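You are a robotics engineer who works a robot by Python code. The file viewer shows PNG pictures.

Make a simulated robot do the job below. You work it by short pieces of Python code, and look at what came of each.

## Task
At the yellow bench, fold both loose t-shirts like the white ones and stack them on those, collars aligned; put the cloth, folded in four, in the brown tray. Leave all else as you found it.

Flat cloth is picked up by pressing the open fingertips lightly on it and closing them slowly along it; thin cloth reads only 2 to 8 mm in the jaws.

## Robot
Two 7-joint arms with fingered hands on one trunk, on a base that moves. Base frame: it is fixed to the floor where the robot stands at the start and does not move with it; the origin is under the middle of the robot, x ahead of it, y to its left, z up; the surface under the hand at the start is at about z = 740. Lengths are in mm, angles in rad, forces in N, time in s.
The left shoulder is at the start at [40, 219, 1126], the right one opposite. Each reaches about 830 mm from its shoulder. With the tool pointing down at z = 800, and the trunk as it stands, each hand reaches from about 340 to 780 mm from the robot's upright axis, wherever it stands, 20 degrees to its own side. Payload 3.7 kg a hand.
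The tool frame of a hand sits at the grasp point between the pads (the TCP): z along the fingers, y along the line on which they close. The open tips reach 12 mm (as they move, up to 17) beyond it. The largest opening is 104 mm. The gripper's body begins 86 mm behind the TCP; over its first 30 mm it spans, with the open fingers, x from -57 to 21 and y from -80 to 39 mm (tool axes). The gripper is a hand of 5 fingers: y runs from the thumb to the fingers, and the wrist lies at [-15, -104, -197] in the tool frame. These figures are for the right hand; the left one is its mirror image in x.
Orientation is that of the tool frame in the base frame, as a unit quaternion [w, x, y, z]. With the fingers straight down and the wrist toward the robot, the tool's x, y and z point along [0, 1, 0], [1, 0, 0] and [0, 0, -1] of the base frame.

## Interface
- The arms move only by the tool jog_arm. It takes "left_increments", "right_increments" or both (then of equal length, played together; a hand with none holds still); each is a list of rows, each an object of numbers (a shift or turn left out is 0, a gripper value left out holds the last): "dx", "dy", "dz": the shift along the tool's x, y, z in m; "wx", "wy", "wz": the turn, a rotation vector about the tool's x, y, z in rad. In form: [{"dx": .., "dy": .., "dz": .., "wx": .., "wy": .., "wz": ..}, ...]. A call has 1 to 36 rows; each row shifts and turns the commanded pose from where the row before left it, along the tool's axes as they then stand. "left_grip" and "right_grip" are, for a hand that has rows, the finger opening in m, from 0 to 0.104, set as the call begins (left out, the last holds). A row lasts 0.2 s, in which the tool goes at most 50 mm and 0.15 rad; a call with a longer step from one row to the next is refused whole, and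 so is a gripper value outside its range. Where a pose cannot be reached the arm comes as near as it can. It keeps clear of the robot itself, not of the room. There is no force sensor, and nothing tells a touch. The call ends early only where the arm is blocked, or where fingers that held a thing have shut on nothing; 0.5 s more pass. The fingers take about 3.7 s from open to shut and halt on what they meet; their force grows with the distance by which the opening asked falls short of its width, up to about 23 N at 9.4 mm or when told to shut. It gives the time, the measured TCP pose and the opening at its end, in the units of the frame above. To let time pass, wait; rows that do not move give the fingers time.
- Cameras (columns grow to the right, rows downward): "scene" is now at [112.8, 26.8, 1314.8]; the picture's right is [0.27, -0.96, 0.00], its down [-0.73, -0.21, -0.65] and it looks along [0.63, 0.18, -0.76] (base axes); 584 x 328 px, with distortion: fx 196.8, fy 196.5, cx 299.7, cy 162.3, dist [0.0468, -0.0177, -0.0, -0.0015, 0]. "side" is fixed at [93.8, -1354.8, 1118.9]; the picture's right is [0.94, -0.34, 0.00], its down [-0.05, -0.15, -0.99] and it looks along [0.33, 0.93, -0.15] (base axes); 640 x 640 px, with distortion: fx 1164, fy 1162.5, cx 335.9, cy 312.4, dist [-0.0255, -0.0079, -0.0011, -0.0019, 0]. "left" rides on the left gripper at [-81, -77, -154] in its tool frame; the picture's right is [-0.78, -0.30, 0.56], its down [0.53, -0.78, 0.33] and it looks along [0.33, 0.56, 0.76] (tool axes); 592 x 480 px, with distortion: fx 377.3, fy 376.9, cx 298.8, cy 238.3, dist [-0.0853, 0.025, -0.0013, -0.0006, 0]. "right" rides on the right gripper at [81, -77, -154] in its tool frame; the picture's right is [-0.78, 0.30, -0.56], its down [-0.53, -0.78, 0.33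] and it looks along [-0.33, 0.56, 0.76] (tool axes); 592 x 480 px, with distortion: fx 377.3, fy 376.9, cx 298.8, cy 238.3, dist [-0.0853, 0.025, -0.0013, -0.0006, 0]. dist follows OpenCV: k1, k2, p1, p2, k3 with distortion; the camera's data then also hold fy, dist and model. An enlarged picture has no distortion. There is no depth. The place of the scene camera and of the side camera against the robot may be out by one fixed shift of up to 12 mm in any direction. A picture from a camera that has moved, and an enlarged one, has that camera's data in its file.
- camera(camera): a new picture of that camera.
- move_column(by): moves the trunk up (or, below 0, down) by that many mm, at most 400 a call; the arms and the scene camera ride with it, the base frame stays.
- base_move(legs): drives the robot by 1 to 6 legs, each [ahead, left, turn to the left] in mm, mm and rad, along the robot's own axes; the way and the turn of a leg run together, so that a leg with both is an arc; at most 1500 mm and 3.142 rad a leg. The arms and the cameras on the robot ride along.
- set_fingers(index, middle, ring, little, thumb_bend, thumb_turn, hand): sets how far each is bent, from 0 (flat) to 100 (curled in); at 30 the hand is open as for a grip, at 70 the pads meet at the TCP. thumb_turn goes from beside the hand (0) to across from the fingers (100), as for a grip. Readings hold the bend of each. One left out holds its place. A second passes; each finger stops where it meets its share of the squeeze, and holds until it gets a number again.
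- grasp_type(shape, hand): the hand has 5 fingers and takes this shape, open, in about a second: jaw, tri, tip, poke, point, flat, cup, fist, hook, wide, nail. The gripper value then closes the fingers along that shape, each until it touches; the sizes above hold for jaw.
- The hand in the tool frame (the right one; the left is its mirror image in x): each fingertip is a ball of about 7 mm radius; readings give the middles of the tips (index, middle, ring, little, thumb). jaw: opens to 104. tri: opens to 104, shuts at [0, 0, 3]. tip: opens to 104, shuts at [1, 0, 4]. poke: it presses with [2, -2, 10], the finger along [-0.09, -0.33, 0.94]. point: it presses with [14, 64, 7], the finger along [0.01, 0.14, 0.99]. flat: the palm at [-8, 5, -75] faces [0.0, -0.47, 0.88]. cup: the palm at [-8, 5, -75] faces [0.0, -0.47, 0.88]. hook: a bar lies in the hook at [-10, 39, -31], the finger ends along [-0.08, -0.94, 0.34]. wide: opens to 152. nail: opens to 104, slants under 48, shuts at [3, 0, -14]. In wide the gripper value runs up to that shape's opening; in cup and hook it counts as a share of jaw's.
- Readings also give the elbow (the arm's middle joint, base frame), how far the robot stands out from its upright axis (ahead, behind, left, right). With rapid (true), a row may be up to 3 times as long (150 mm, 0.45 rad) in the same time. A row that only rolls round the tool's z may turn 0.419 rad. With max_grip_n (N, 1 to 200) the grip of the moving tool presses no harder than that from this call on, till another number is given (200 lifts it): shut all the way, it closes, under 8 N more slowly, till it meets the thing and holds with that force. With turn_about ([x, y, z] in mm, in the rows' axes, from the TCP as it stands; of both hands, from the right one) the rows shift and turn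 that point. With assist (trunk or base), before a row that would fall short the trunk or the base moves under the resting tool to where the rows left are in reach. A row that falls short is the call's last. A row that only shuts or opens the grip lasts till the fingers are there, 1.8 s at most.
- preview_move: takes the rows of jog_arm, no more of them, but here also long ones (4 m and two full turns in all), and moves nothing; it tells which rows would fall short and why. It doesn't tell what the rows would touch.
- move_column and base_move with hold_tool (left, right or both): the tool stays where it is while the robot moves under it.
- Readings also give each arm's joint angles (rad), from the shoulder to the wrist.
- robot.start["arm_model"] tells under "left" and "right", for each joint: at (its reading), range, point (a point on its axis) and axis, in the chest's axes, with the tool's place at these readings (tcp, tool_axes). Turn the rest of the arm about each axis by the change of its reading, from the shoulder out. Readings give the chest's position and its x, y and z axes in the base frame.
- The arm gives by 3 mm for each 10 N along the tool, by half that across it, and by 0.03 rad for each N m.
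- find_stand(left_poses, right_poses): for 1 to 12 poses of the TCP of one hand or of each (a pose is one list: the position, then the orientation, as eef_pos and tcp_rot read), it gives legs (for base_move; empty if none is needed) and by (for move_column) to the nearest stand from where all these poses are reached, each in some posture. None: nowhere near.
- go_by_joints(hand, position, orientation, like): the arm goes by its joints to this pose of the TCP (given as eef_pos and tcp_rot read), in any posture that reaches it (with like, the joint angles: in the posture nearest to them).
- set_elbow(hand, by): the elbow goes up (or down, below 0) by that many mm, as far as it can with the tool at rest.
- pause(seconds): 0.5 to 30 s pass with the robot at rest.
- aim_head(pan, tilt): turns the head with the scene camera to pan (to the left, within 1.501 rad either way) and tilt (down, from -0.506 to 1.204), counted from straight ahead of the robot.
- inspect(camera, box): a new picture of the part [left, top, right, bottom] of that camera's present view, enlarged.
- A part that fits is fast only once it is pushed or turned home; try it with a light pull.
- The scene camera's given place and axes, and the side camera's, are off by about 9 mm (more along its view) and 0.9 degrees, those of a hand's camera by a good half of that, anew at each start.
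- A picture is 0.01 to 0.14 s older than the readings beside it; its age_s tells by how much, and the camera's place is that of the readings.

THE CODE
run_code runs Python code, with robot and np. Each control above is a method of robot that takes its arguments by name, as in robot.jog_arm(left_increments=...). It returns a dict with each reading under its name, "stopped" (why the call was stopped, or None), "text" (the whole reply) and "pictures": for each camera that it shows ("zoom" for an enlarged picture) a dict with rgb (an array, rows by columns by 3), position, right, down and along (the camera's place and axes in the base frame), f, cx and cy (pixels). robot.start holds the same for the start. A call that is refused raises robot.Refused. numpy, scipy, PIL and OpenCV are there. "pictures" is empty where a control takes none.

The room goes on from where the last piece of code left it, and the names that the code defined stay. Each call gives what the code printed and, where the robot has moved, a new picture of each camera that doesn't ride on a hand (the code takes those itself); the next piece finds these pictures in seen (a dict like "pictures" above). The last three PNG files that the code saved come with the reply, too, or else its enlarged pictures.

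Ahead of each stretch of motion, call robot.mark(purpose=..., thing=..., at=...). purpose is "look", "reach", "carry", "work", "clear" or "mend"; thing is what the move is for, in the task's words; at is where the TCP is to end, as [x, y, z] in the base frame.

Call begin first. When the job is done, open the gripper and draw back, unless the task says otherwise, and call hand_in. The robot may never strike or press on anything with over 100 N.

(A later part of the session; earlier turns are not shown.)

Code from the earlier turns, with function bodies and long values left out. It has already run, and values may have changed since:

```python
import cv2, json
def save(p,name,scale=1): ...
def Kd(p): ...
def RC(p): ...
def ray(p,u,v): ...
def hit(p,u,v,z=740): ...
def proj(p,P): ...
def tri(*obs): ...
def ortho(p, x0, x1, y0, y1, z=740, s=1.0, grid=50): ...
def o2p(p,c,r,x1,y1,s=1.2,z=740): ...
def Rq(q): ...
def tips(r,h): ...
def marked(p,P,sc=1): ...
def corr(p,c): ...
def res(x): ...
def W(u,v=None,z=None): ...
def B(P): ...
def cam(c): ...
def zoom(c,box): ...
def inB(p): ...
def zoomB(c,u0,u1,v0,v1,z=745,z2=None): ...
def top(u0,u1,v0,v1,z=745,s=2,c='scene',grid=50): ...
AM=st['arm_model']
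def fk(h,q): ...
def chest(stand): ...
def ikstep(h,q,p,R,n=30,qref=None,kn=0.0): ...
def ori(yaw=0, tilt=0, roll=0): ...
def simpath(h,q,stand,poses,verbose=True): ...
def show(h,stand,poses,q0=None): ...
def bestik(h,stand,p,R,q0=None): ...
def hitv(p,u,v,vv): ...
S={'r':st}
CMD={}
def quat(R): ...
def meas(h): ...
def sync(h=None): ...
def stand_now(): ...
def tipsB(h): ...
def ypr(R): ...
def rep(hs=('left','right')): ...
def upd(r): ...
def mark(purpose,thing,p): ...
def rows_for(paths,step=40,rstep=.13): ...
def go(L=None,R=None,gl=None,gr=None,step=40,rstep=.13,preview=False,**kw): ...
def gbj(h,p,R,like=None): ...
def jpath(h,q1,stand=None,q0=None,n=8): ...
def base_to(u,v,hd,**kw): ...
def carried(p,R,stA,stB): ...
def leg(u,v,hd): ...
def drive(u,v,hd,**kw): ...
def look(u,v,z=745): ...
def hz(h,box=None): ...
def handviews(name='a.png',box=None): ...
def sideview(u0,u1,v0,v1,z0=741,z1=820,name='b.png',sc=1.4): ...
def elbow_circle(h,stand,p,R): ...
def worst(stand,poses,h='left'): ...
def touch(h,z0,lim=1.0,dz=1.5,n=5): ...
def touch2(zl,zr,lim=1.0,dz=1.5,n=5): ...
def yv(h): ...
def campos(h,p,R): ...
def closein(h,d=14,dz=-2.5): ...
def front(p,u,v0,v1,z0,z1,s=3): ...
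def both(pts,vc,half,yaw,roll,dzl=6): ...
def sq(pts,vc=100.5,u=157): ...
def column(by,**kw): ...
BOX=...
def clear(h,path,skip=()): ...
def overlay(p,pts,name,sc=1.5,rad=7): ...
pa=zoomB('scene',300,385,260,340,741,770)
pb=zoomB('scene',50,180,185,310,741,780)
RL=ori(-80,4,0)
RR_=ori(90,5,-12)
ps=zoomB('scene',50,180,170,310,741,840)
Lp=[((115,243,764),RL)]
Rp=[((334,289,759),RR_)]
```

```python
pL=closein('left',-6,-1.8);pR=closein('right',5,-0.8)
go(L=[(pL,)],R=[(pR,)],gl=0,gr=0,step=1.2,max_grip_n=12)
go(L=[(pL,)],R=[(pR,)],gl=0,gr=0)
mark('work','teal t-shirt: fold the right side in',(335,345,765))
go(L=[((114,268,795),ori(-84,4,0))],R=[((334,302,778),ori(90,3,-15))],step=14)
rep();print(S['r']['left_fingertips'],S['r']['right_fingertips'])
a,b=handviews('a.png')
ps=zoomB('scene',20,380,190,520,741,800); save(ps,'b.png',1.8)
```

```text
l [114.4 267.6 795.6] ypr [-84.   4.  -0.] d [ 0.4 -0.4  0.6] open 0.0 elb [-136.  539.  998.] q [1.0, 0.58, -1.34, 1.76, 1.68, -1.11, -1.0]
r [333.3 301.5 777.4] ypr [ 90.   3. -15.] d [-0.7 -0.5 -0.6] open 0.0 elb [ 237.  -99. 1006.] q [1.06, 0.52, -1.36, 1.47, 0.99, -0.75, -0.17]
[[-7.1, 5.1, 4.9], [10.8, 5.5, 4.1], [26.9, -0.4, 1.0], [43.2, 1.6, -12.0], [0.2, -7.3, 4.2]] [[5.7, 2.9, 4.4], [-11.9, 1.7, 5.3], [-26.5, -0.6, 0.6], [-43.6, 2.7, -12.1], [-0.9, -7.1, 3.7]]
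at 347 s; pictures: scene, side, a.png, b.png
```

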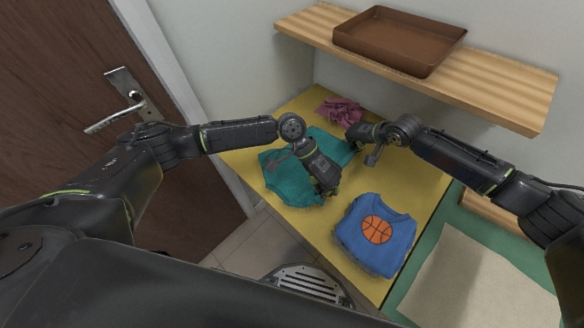

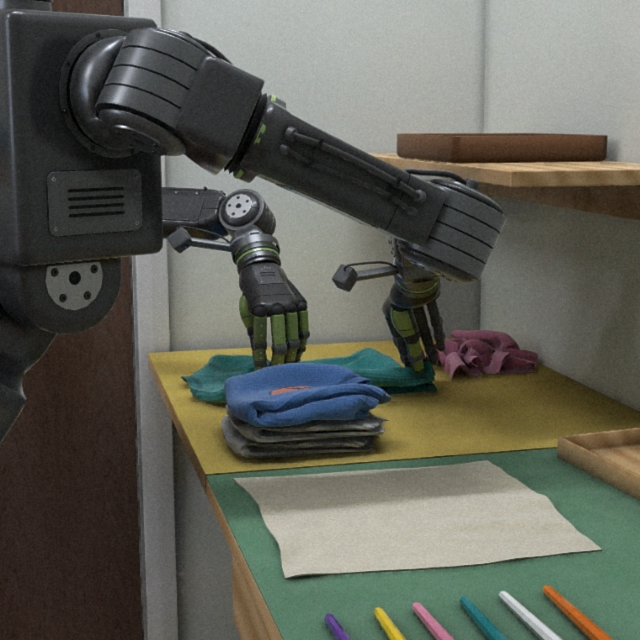

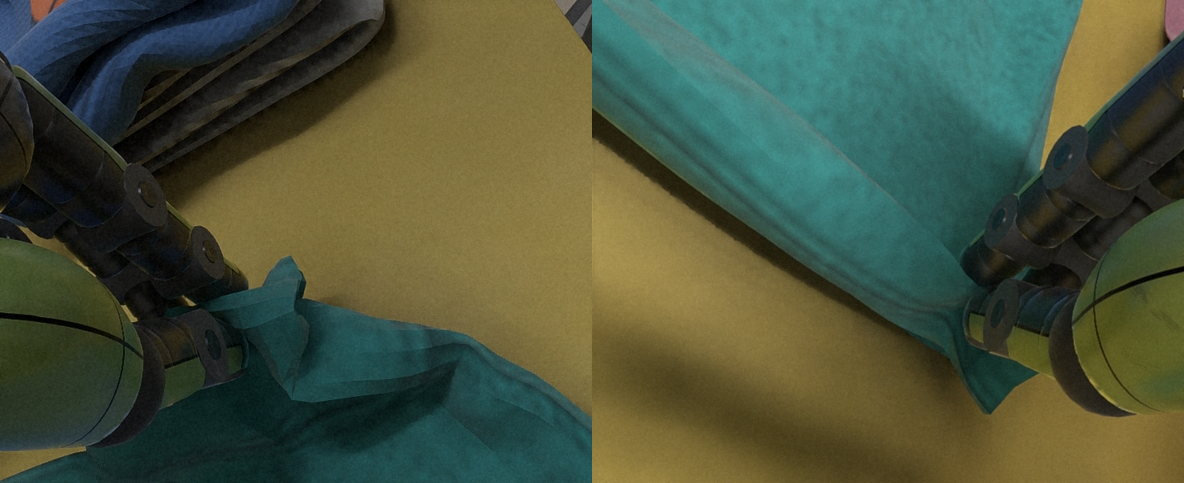

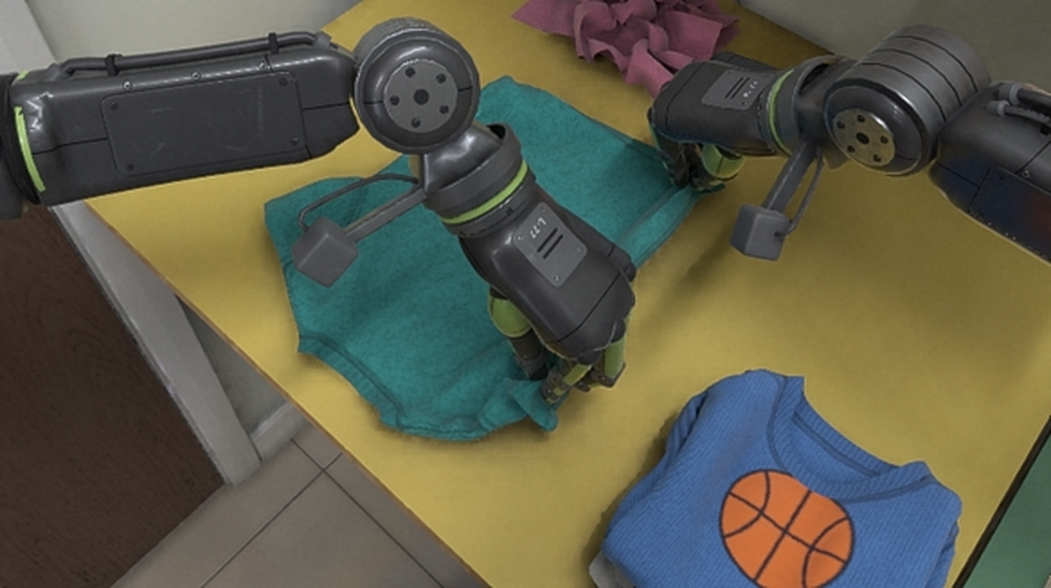

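```python
Lp=[((114,305,822),ori(-88,2,0)),((114,345,820),ori(-90,0,0)),((114,380,792),ori(-90,0,0))]
Rp=[((334,318,790),ori(90,0,-18)),((334,336,788),ori(90,-4,-20)),((334,352,774),ori(90,-8,-20))]
clear('left',Lp);assert clear('right',Rp)>10;print(worst(stand_now(),Lp))
go(L=Lp,R=Rp,step=18)
rep()
ps=zoomB('scene',0,390,260,560,741,790); save(ps,'b.png',1.8)
a=zoomB('left',10,200,280,440,741,790);b=zoomB('right',150,380,280,400,741,790)
save(np.hstack([ortho(ps,0,400,260,560,z=750,s=2),ortho(a,0,400,260,460,z=750,s=2),ortho(b,0,400,260,460,z=750,s=2)]),'a.png')
a,b=handviews('c.png')
```

```text
left clearance (31, 'stack', 0)
right clearance (23, 'shelf', 0)
[(564, 427), (570, 441), (572, 464)]
l [115.1 379.4 793.5] ypr [-90.   0.   0.] d [ 1.1 -0.6  1.5] open 0.0 elb [-155.  557. 1017.] q [1.04, 0.68, -1.28, 1.56, 1.8, -1.33, -1.34]
r [333.7 351.9 773.3] ypr [ 90.  -8. -20.] d [-0.3 -0.1 -0.7] open 0.0 elb [ 229.  -13. 1013.] q [1.13, 0.26, -1.41, 1.25, 0.83, -0.94, -0.07]
at 350 s; pictures: scene, side, b.png, a.png, c.png
```

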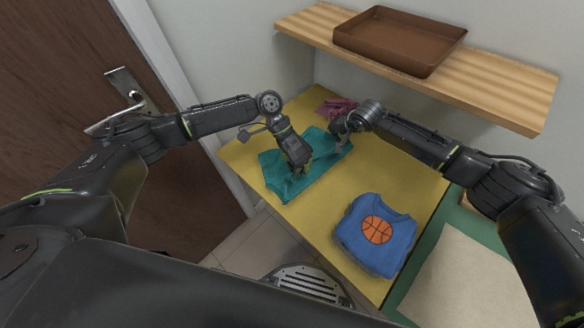

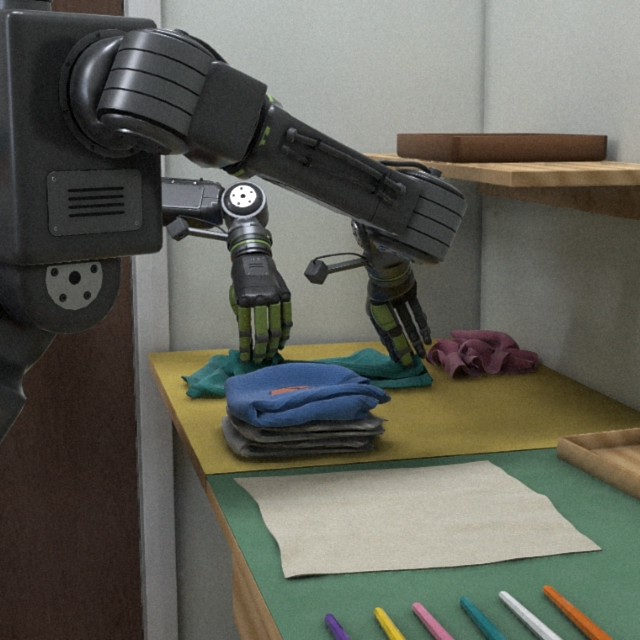

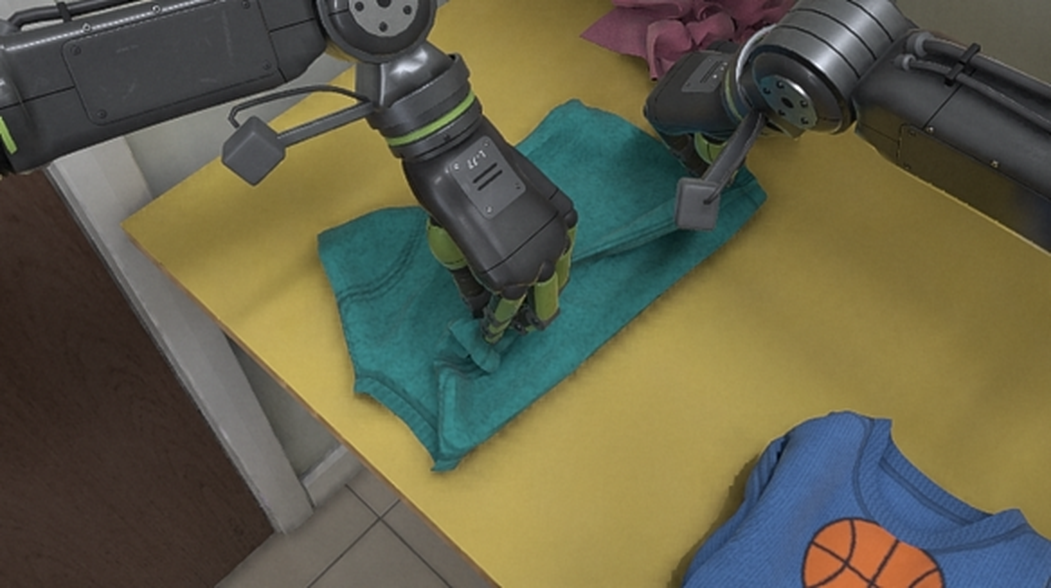

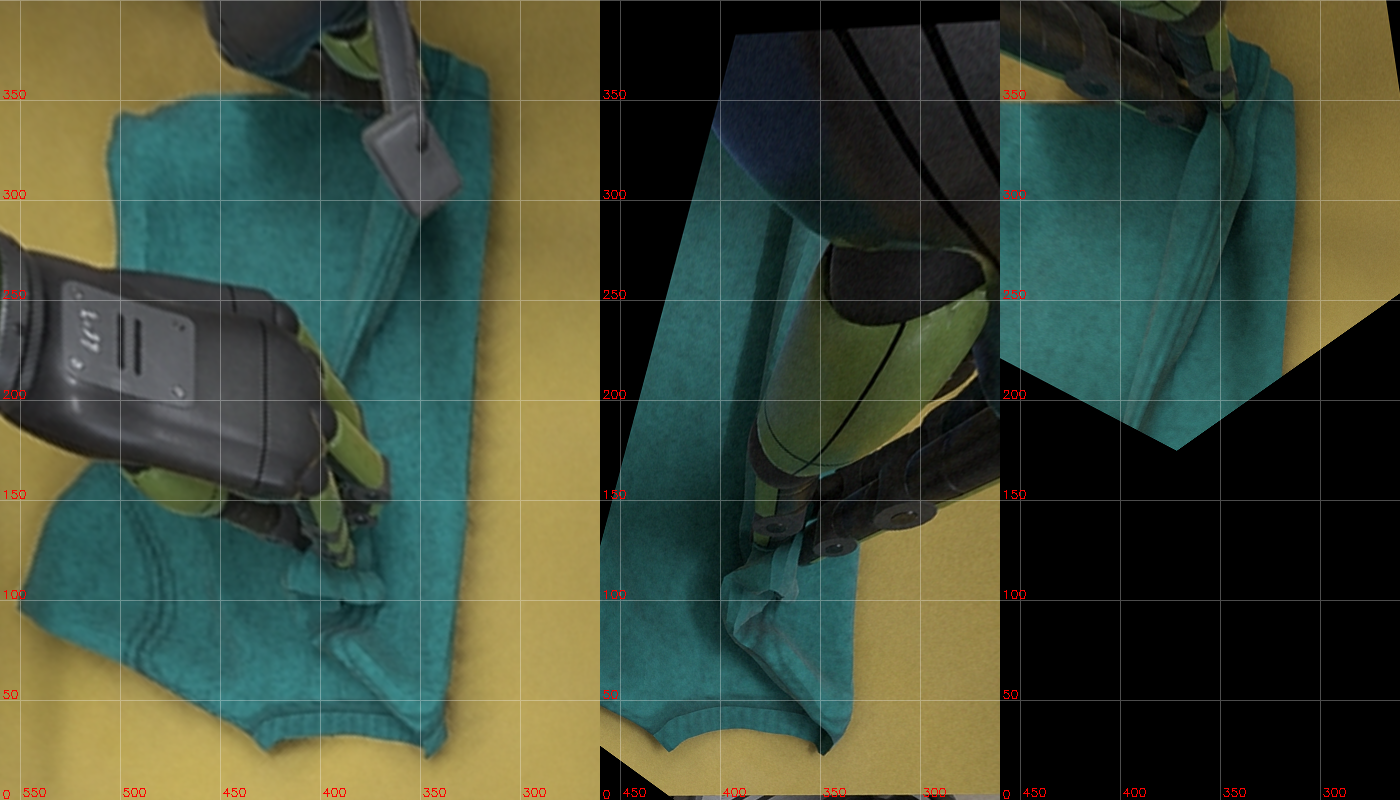

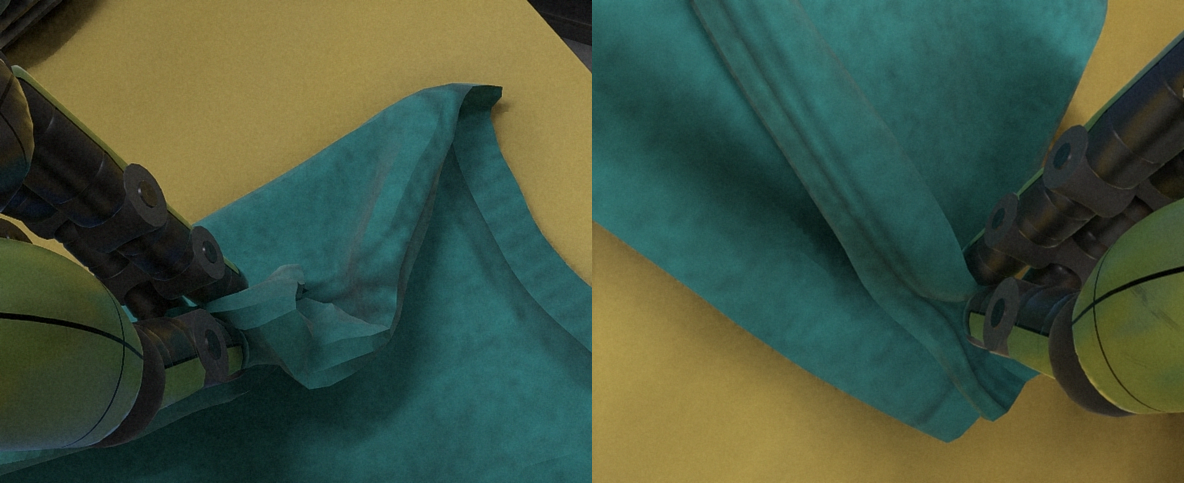

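```python
Lp=[((116,366,786),ori(-90,0,0)),((117,364,770),ori(-90,4,0))]
Rp=[((334,360,770),ori(90,-11,-18)),((334,366,764),ori(90,-14,-16))]
assert clear('right',Rp)>10
go(L=Lp,R=Rp,step=8)
rep()
ps=zoomB('scene',0,390,260,560,741,790)
a=zoomB('left',10,200,280,440,741,790);b=zoomB('right',150,380,280,400,741,790)
save(np.hstack([ortho(ps,0,400,260,560,z=750,s=2),ortho(a,0,400,260,460,z=750,s=2),ortho(b,0,400,260,460,z=750,s=2)]),'a.png')
a,b=handviews('c.png')
```

```text
right clearance (26, 'shelf', 1)
l [118.5 364.4 771.5] ypr [-90.   4.  -0.] d [1.5 0.4 1.5] open 0.0 elb [-151.  549. 1004.] q [1.0, 0.64, -1.29, 1.49, 1.83, -1.29, -1.41]
r [333.7 366.5 763.2] ypr [ 90. -14. -16.] d [-0.3  0.5 -0.8] open 0.0 elb [ 214.   30. 1020.] q [1.16, 0.12, -1.4, 1.01, 0.95, -1.01, -0.17]
at 352 s; pictures: scene, side, a.png, c.png
```

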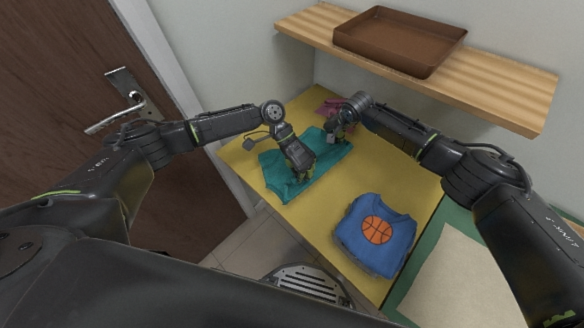

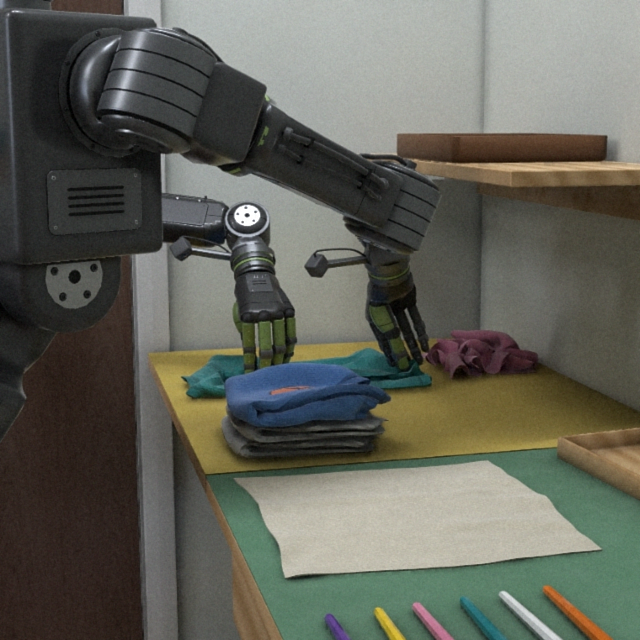

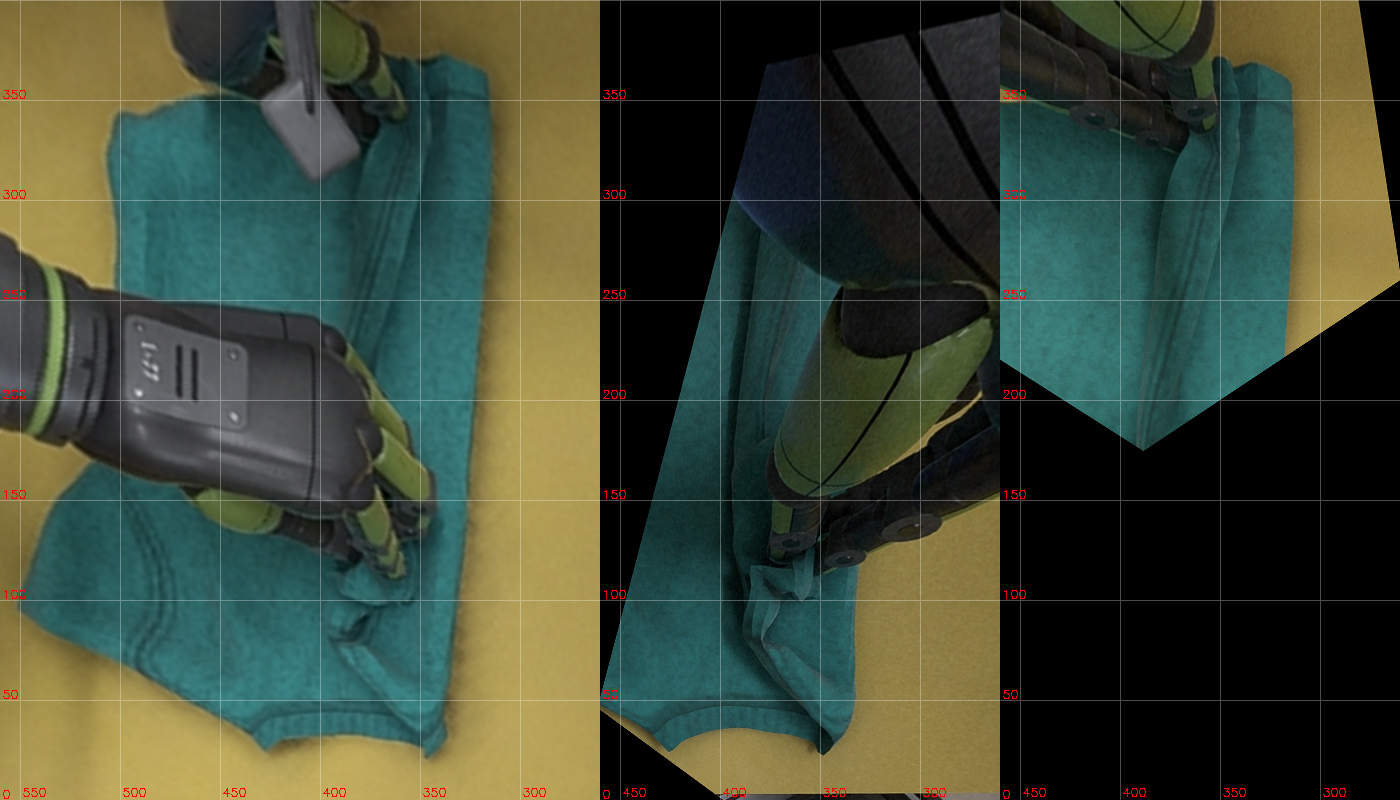

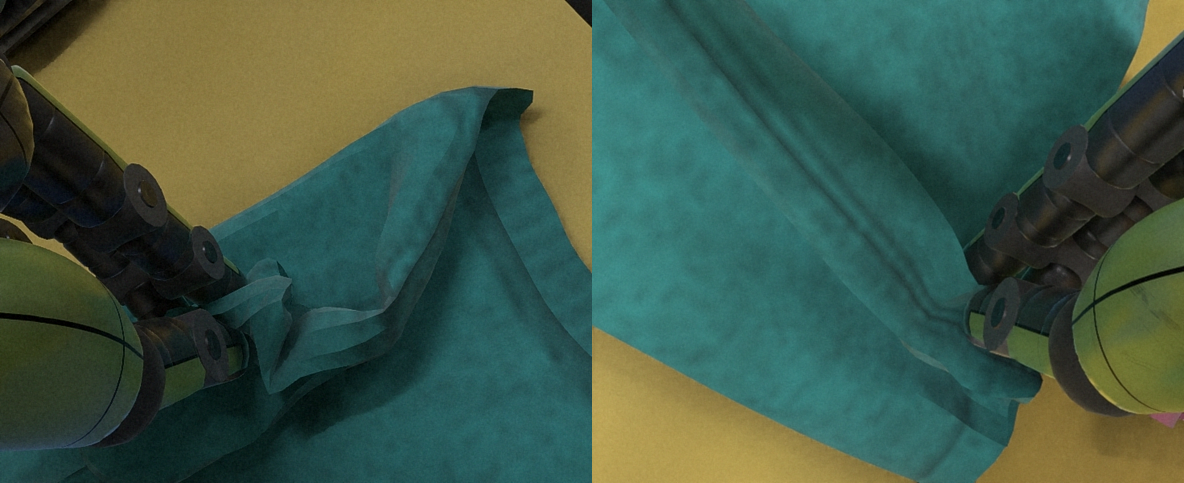

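```python
mark('mend','teal t-shirt: right crease at the shoulder',(114,366,772))
Lp=[((114,335,797),ori(-90,0,0)),((112,300,806),),((110,272,797),)]
go(L=Lp,step=20)
a=zoomB('left',10,200,240,400,741,790);ps=zoomB('scene',0,390,240,560,741,790)
save(np.hstack([ortho(ps,0,400,240,560,z=750,s=2),ortho(a,0,400,240,460,z=750,s=2)]),'a.png')
save(a,'b.png',1.4)
```

```text
at 353 s; pictures: scene, side, a.png, b.png
```

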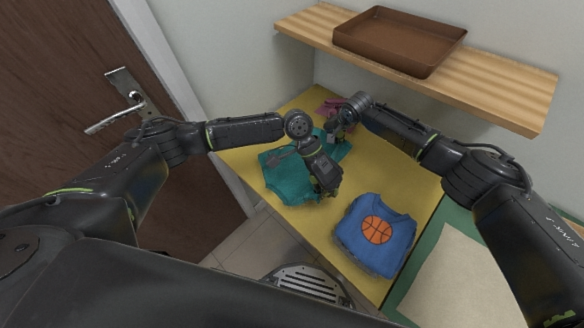

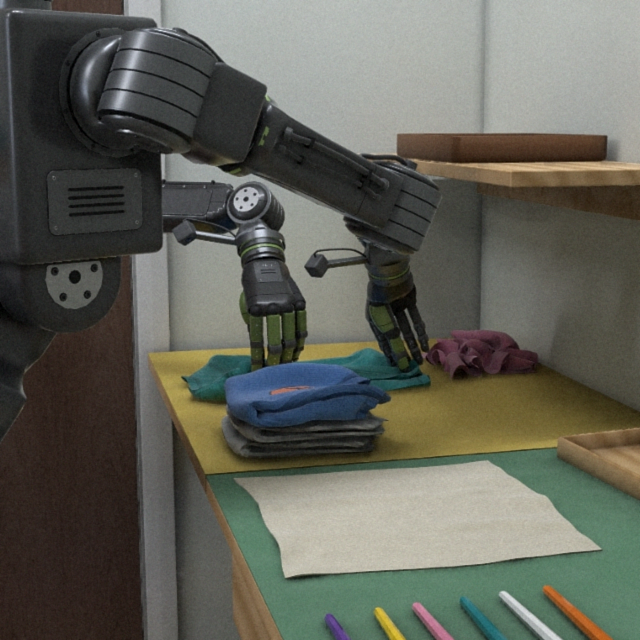

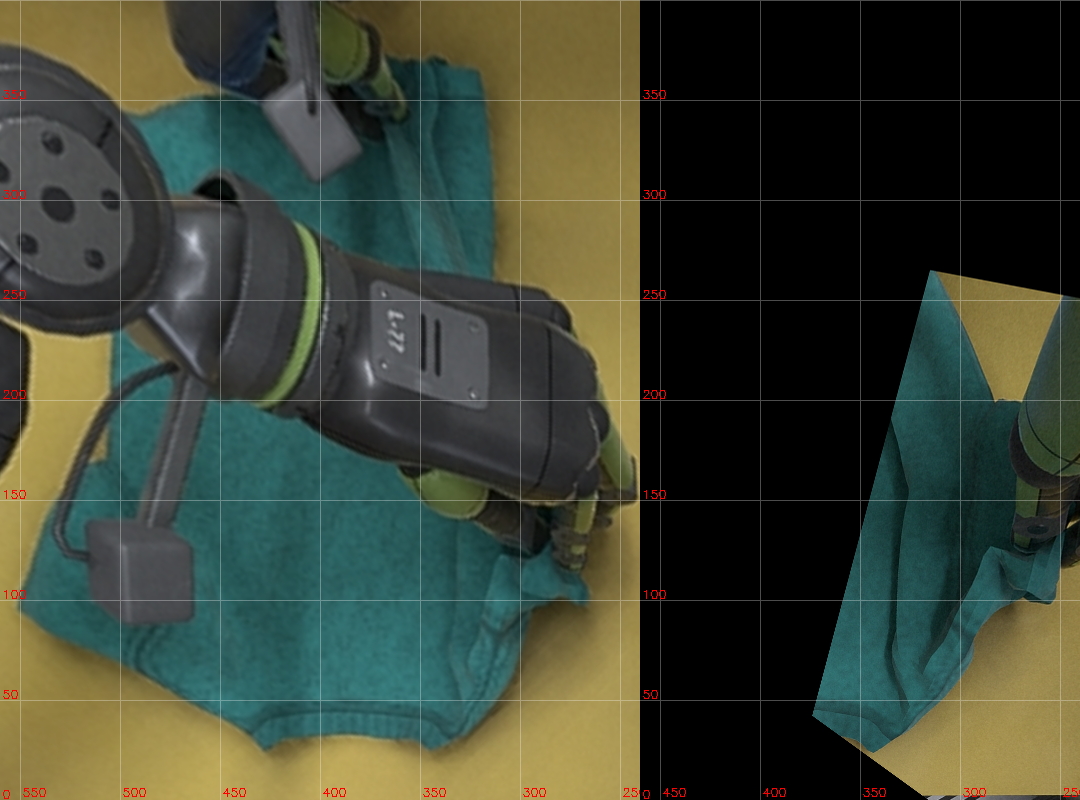

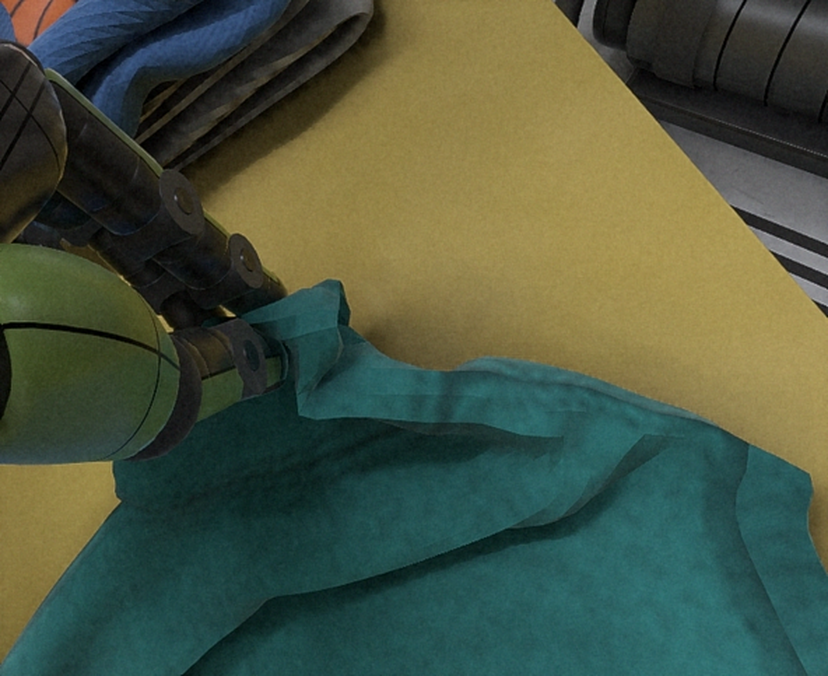

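```python
Lp=[((110,272,786),),((110,300,789),),((112,330,787),),((114,352,778),)]
go(L=Lp,step=15)
a=zoomB('left',10,200,280,420,741,790);ps=zoomB('scene',0,390,240,560,741,790)
save(np.hstack([ortho(ps,0,400,240,560,z=750,s=2),ortho(a,0,400,240,460,z=750,s=2)]),'a.png')
save(a,'b.png',1.4)
```

```text
at 356 s; pictures: scene, side, a.png, b.png
```

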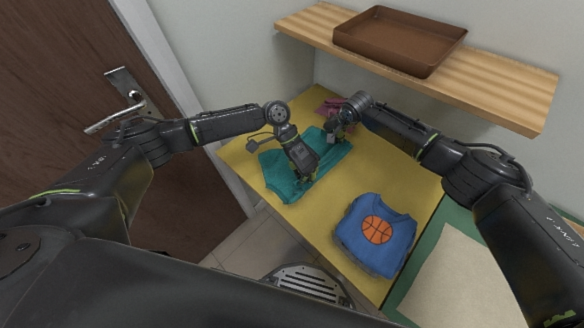

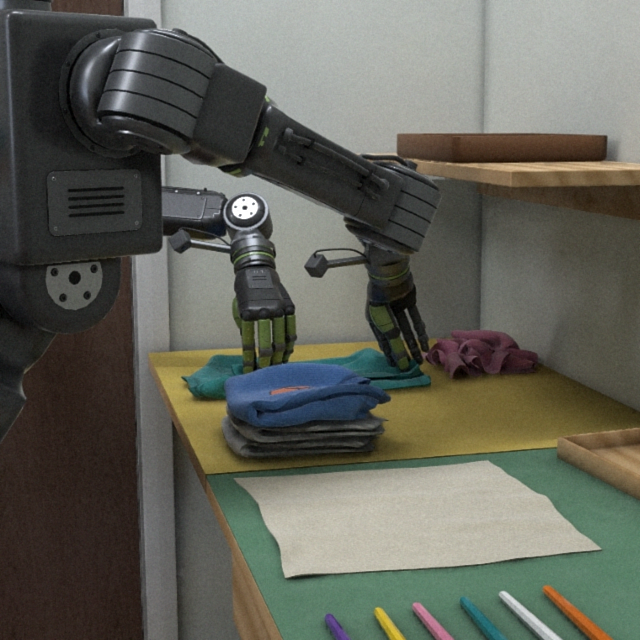

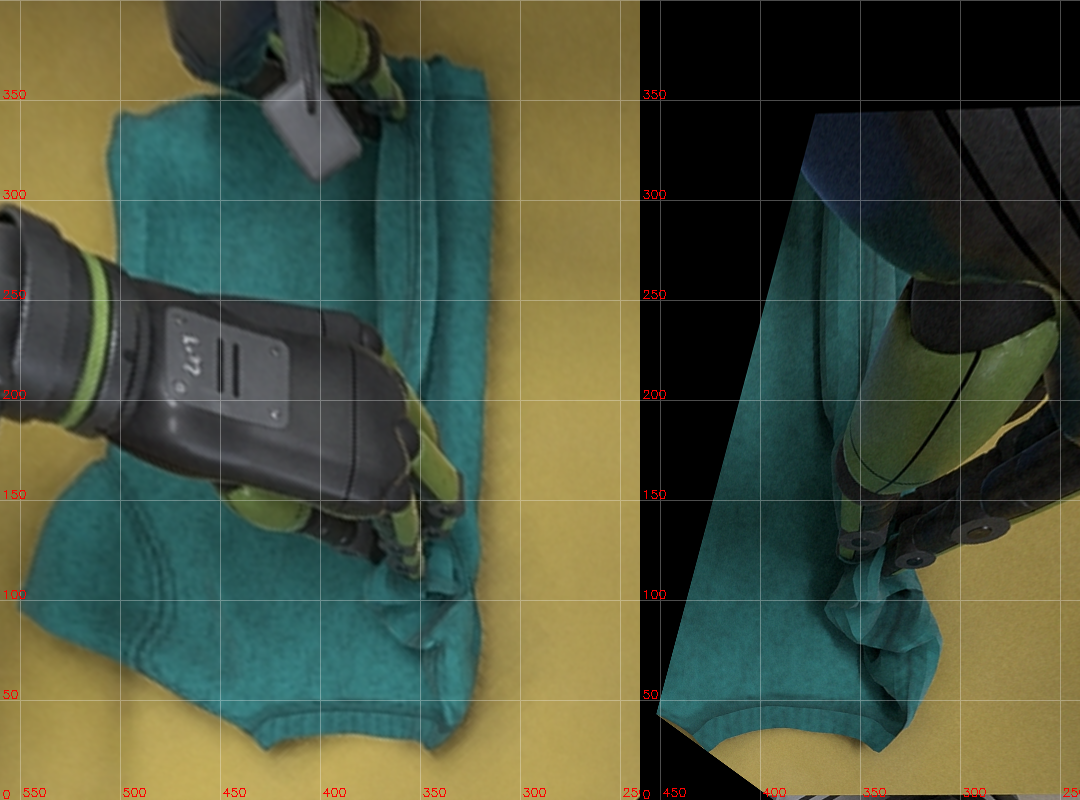

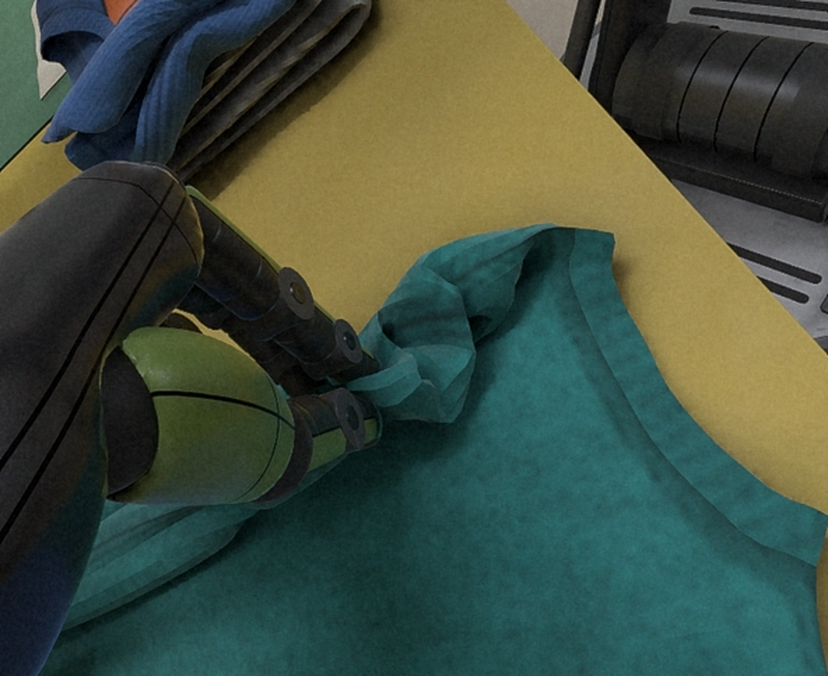

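```python
mark('work','teal t-shirt: fold the right side in',(114,372,769))
go(L=[((113,371,771),ori(-90,6,0))],R=[((334,369,763),)],step=10)
a=zoomB('left',10,200,280,420,741,790);save(a,'c.png',1.2)
# release: the digit on the crease side stays, the other moves inward
go(L=[((113,386,772),ori(-90,8,0))],R=[((334,383,765),ori(90,-14,-16))],gl=32,gr=30,step=3)
Lp=[((113,394,790),),((113,396,812),)];Rp=[((332,390,778),),((325,388,795),ori(90,-12,-22))]
assert clear('right',Rp)>10
go(L=Lp,R=Rp,step=14)
rep()
a=zoomB('left',10,200,280,440,741,790);ps=zoomB('scene',0,390,240,560,741,790);b=zoomB('right',150,380,280,420,741,790)
save(np.hstack([ortho(ps,0,400,240,560,z=750,s=2),ortho(a,0,400,280,460,z=755,s=2),ortho(b,0,400,280,460,z=755,s=2)]),'a.png')
save(np.hstack([cv2.resize(a['rgb'],(592,483)),cv2.resize(b['rgb'],(592,483))]),'b.png',1.2)
```

```text
right clearance (17, 'shelf', 0)
l [113.9 396.1 813.5] ypr [-90.   8.   0.] d [0.9 0.1 1.5] open 33.4 elb [-163.  562. 1021.] q [1.04, 0.71, -1.23, 1.47, 1.96, -1.39, -1.48]
r [323.9 388.3 793.8] ypr [ 90. -12. -22.] d [-1.1  0.3 -1.2] open 29.9 elb [ 217.   37. 1034.] q [1.21, 0.1, -1.45, 1.11, 0.84, -1.03, -0.03]
at 359 s; pictures: scene, side, c.png, a.png, b.png
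```

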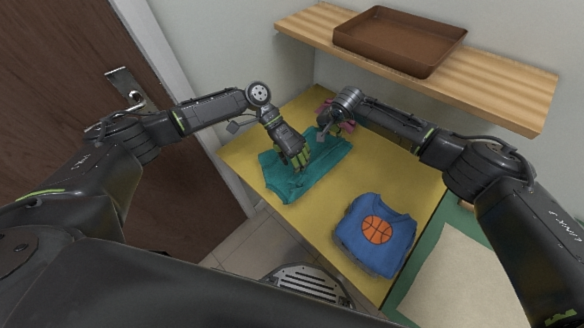

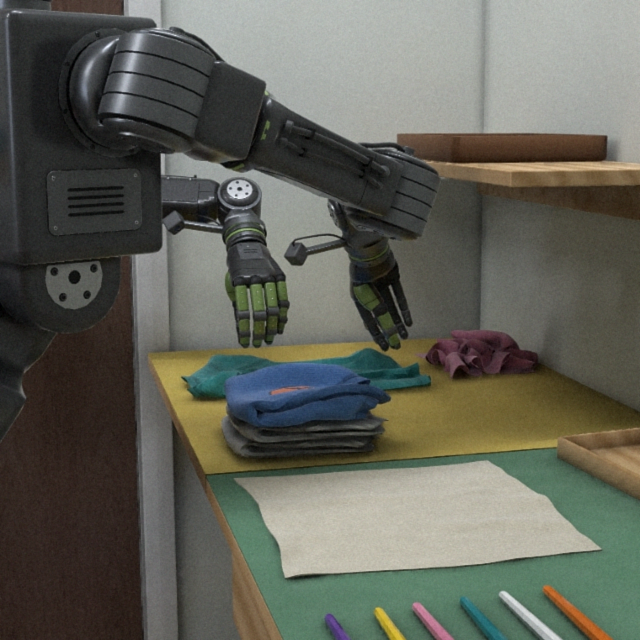

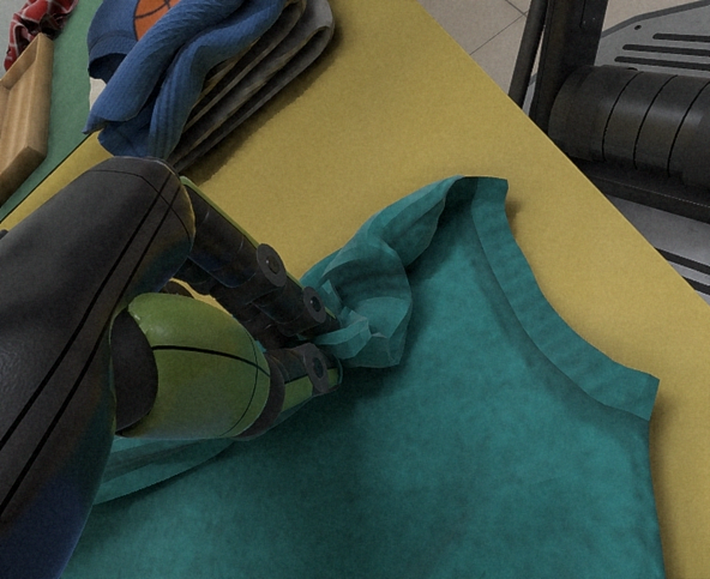

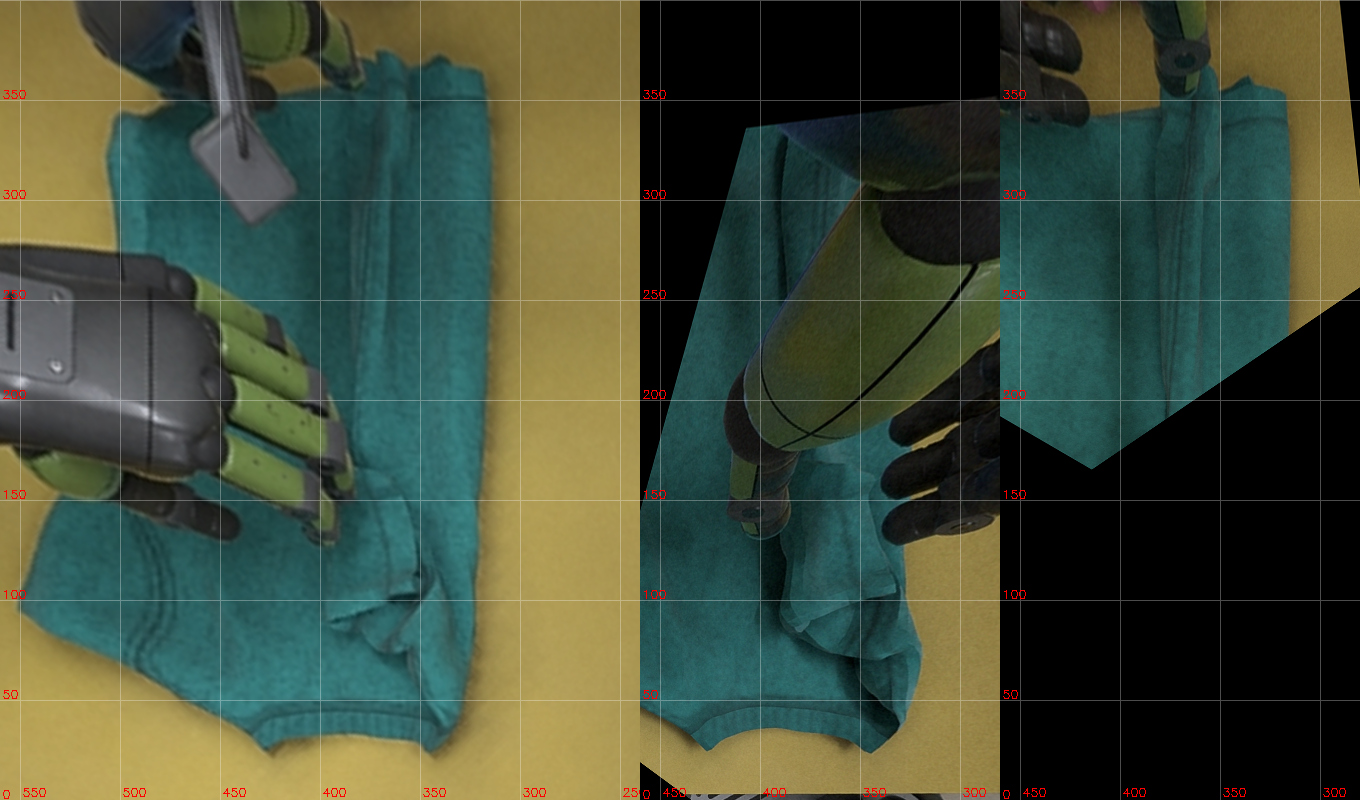

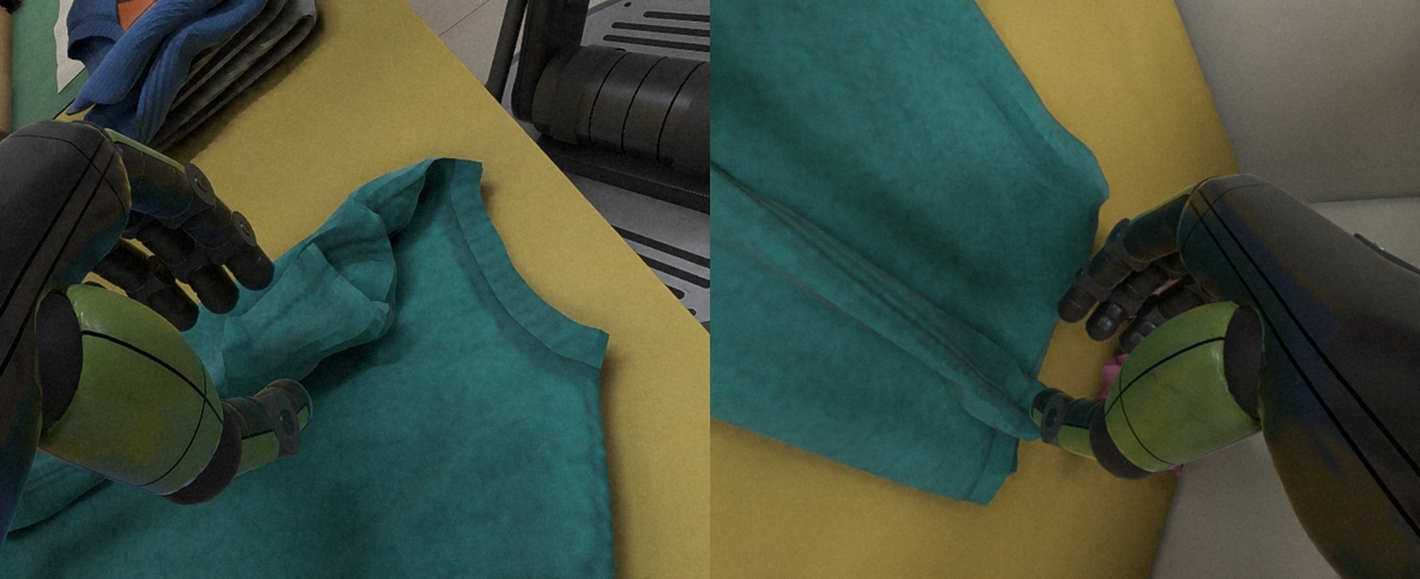

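```python
mark('reach','teal t-shirt left side',(305,495,790))
ST=(-205,105,52,1141)
RL=ori(78,0,-12);RR_=ori(92,4,0)
print(worst(ST,[((120,490,835),ori(25,0,-5)),((118,528,760),RL),((118,400,775),ori(95,10,-12))]),worst(ST,[((305,492,755),RR_),((305,420,790),ori(92,14,0))],'right'))
show('left',ST,[((118,528,760),RL),((118,400,775),ori(95,10,-12))],q0=S['r']['left_joint angles'])
print(np.round(AM['left']['range'],2).tolist())
Lp=[((112,440,835),ori(-40,3,0)),((118,490,835),ori(25,0,-5))]
Rp=[((315,405,802),ori(90,0,-15)),((308,425,805),ori(92,14,-6))]
assert clear('left',Lp)>10 and clear('right',Rp)>10;print(worst(stand_now(),Lp))
go(L=Lp,R=Rp,preview=True)
```

```text
[(569, 434), (541, 471), (456, 475)] [(300, 539), (304, 469)]
  l (118, 528, 760) e0 [0.62, 0.1, -0.89, 1.52, -0.05, -1.5, 1.39] sh [-353.  269. 1142.] el [-246.  431.  891.] wr [ 42. 437. 950.]
  l (118, 400, 775) e0 [0.45, -0.22, -1.08, 1.49, -0.57, -1.9, 1.72] sh [-353.  269. 1142.] el [-197.  328.  871.] wr [ 79. 259. 944.]
[[-1.15, 2.97], [-0.4, 2.57], [-2.57, 2.57], [0.03, 2.51], [-2.86, 2.86], [-2.01, 2.01], [-3.0, 3.0]]
left clearance (93, 'handle', 1)
right clearance (15, 'shelf', 1)
[(603, 397), (603, 350)]
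16 rows: every row is in reach
at 359 s; pictures: scene, side
```

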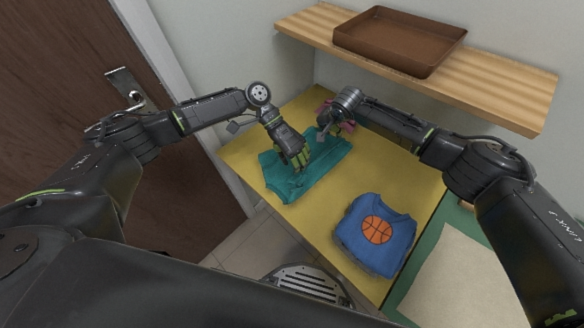

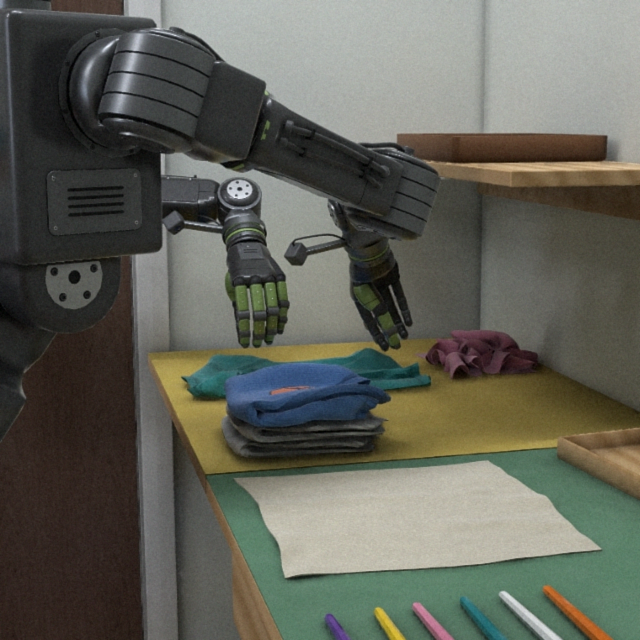

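```python
print(worst(ST,[CMD['left']]),worst(ST,[CMD['right']],'right'))
drive(-205,105,52,hold_tool='both')
look(200,440)
rep()
Lp=[((112,430,835),ori(-40,3,0)),((115,480,835),ori(25,0,-5)),((116,526,808),RL)]
Rp=[((315,405,802),ori(90,0,-15)),((308,445,805),ori(92,14,-6)),((305,490,798),ori(92,12,-3))]
assert clear('left',Lp)>10 and clear('right',Rp)>10;print(worst(stand_now(),Lp))
go(L=Lp,R=Rp,preview=True)
ps=zoomB('scene',40,390,420,580,741,790)
save(ortho(ps,0,400,280,600,z=755,s=2),'a.png')
```

```text
[(507, 566)] [(317, 446)]
stand [-200.5  106.2   48.4 1141.6] stopped in leg 1: the robot was blocked (the scanner: something stands in an arm's way); the commanded pose is now the measured one [620.0, 360.0, 320.0, 480.0]
l [115.8 394.  813.5] ypr [-90.   8.  -0.] d [ 0.  -0.1  0. ] open 33.4 elb [-163.  513. 1017.] q [1.15, 0.13, -1.31, 1.04, 1.89, -1.53, -1.58]
r [326.4 384.8 794.1] ypr [ 90. -12. -22.] d [0. 0. 0.] open 29.9 elb [ 286.   35. 1040.] q [1.14, 0.71, -1.42, 1.61, 0.77, -1.1, 0.22]
left clearance (78, 'bench', 2)
right clearance (15, 'shelf', 1)
[(580, 456), (583, 408), (564, 434)]
24 rows: every row is in reach
at 367 s; pictures: scene, side, a.png
```

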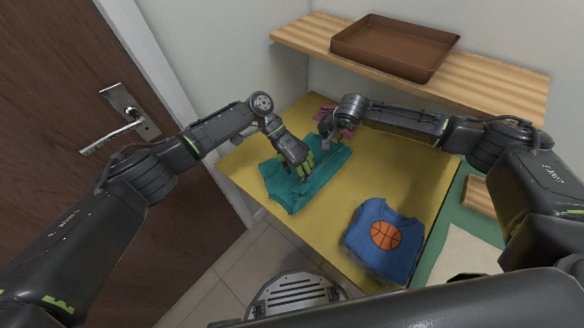

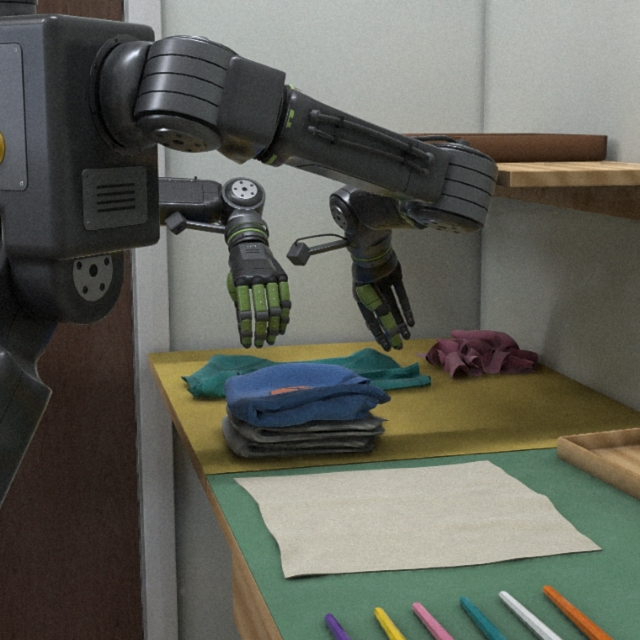

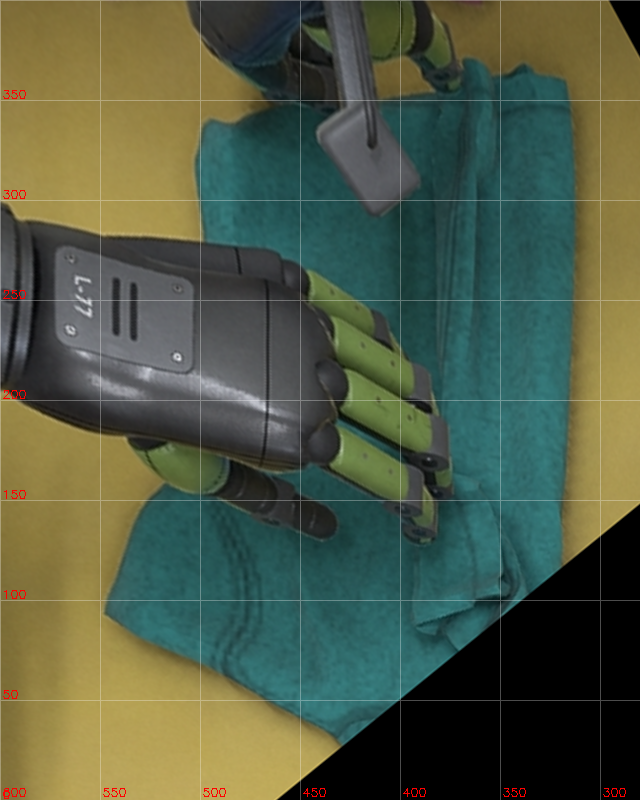

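```python
def elb(h,stand,poses,boxes=('shelf','wallL','handle','stack')):
    out=[]
    for w in poses:
        c,r,n,d=elbow_circle(h,stand,w[0],w[1]);e1=np.cross(n,[0,0,1]);e1/=np.linalg.norm(e1);e2=np.cross(n,e1)
        t=np.linspace(0,2*np.pi,72)[:,None];P=c+r*(np.cos(t)*e1+np.sin(t)*e2)
        dd={b:np.linalg.norm(P-np.clip(P,*BOX[b]),axis=1).min() for b in boxes};b=min(dd,key=dd.get)
        out.append((b,round(dd[b]),round(d)))
    return out
ST=(-255,128,50,1141)
Rall=[CMD['right']]+Rp+[((305,492,755),RR_),((305,450,790),ori(92,14,0)),((305,410,770),ori(92,10,-5))]
print(elb('right',stand_now(),Rall));print(elb('right',ST,Rall))
print(elb('left',ST,[CMD['left']]+Lp+[((118,528,760),RL),((118,400,775),ori(95,10,-12))]))
mark('mend','base clear of the shelf',CMD['right'][0])
drive(*ST[:3],hold_tool='both')
rep()
```

```text
[('stack', 48, 455), ('stack', 44, 450), ('stack', 49, 477), ('shelf', 59, 515), ('shelf', 74, 548), ('shelf', 50, 496), ('stack', 37, 471)]
[('stack', 54, 468), ('stack', 53, 467), ('stack', 60, 497), ('stack', 84, 532), ('stack', 103, 563), ('stack', 67, 516), ('stack', 48, 492)]
[('handle', 170, 594), ('handle', 90, 497), ('handle', 89, 452), ('handle', 102, 481), ('handle', 110, 500), ('handle', 208, 517)]
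stand [-251.8  126.7   49.9 1141.8] None [640.0, 360.0, 280.0, 510.0]
l [117.5 395.1 813. ] ypr [-90.   8.  -0.] d [0. 0. 0.] open 33.4 elb [-156.  474. 1036.] q [1.2, -0.17, -1.29, 0.62, 1.87, -1.58, -1.73]
r [327.3 385.6 793.3] ypr [ 90. -12. -22.] d [0. 0. 0.] open 29.9 elb [ 241.   35. 1049.] q [1.13, 0.82, -1.38, 1.54, 0.87, -1.01, 0.07]
at 369 s; pictures: scene, side
```

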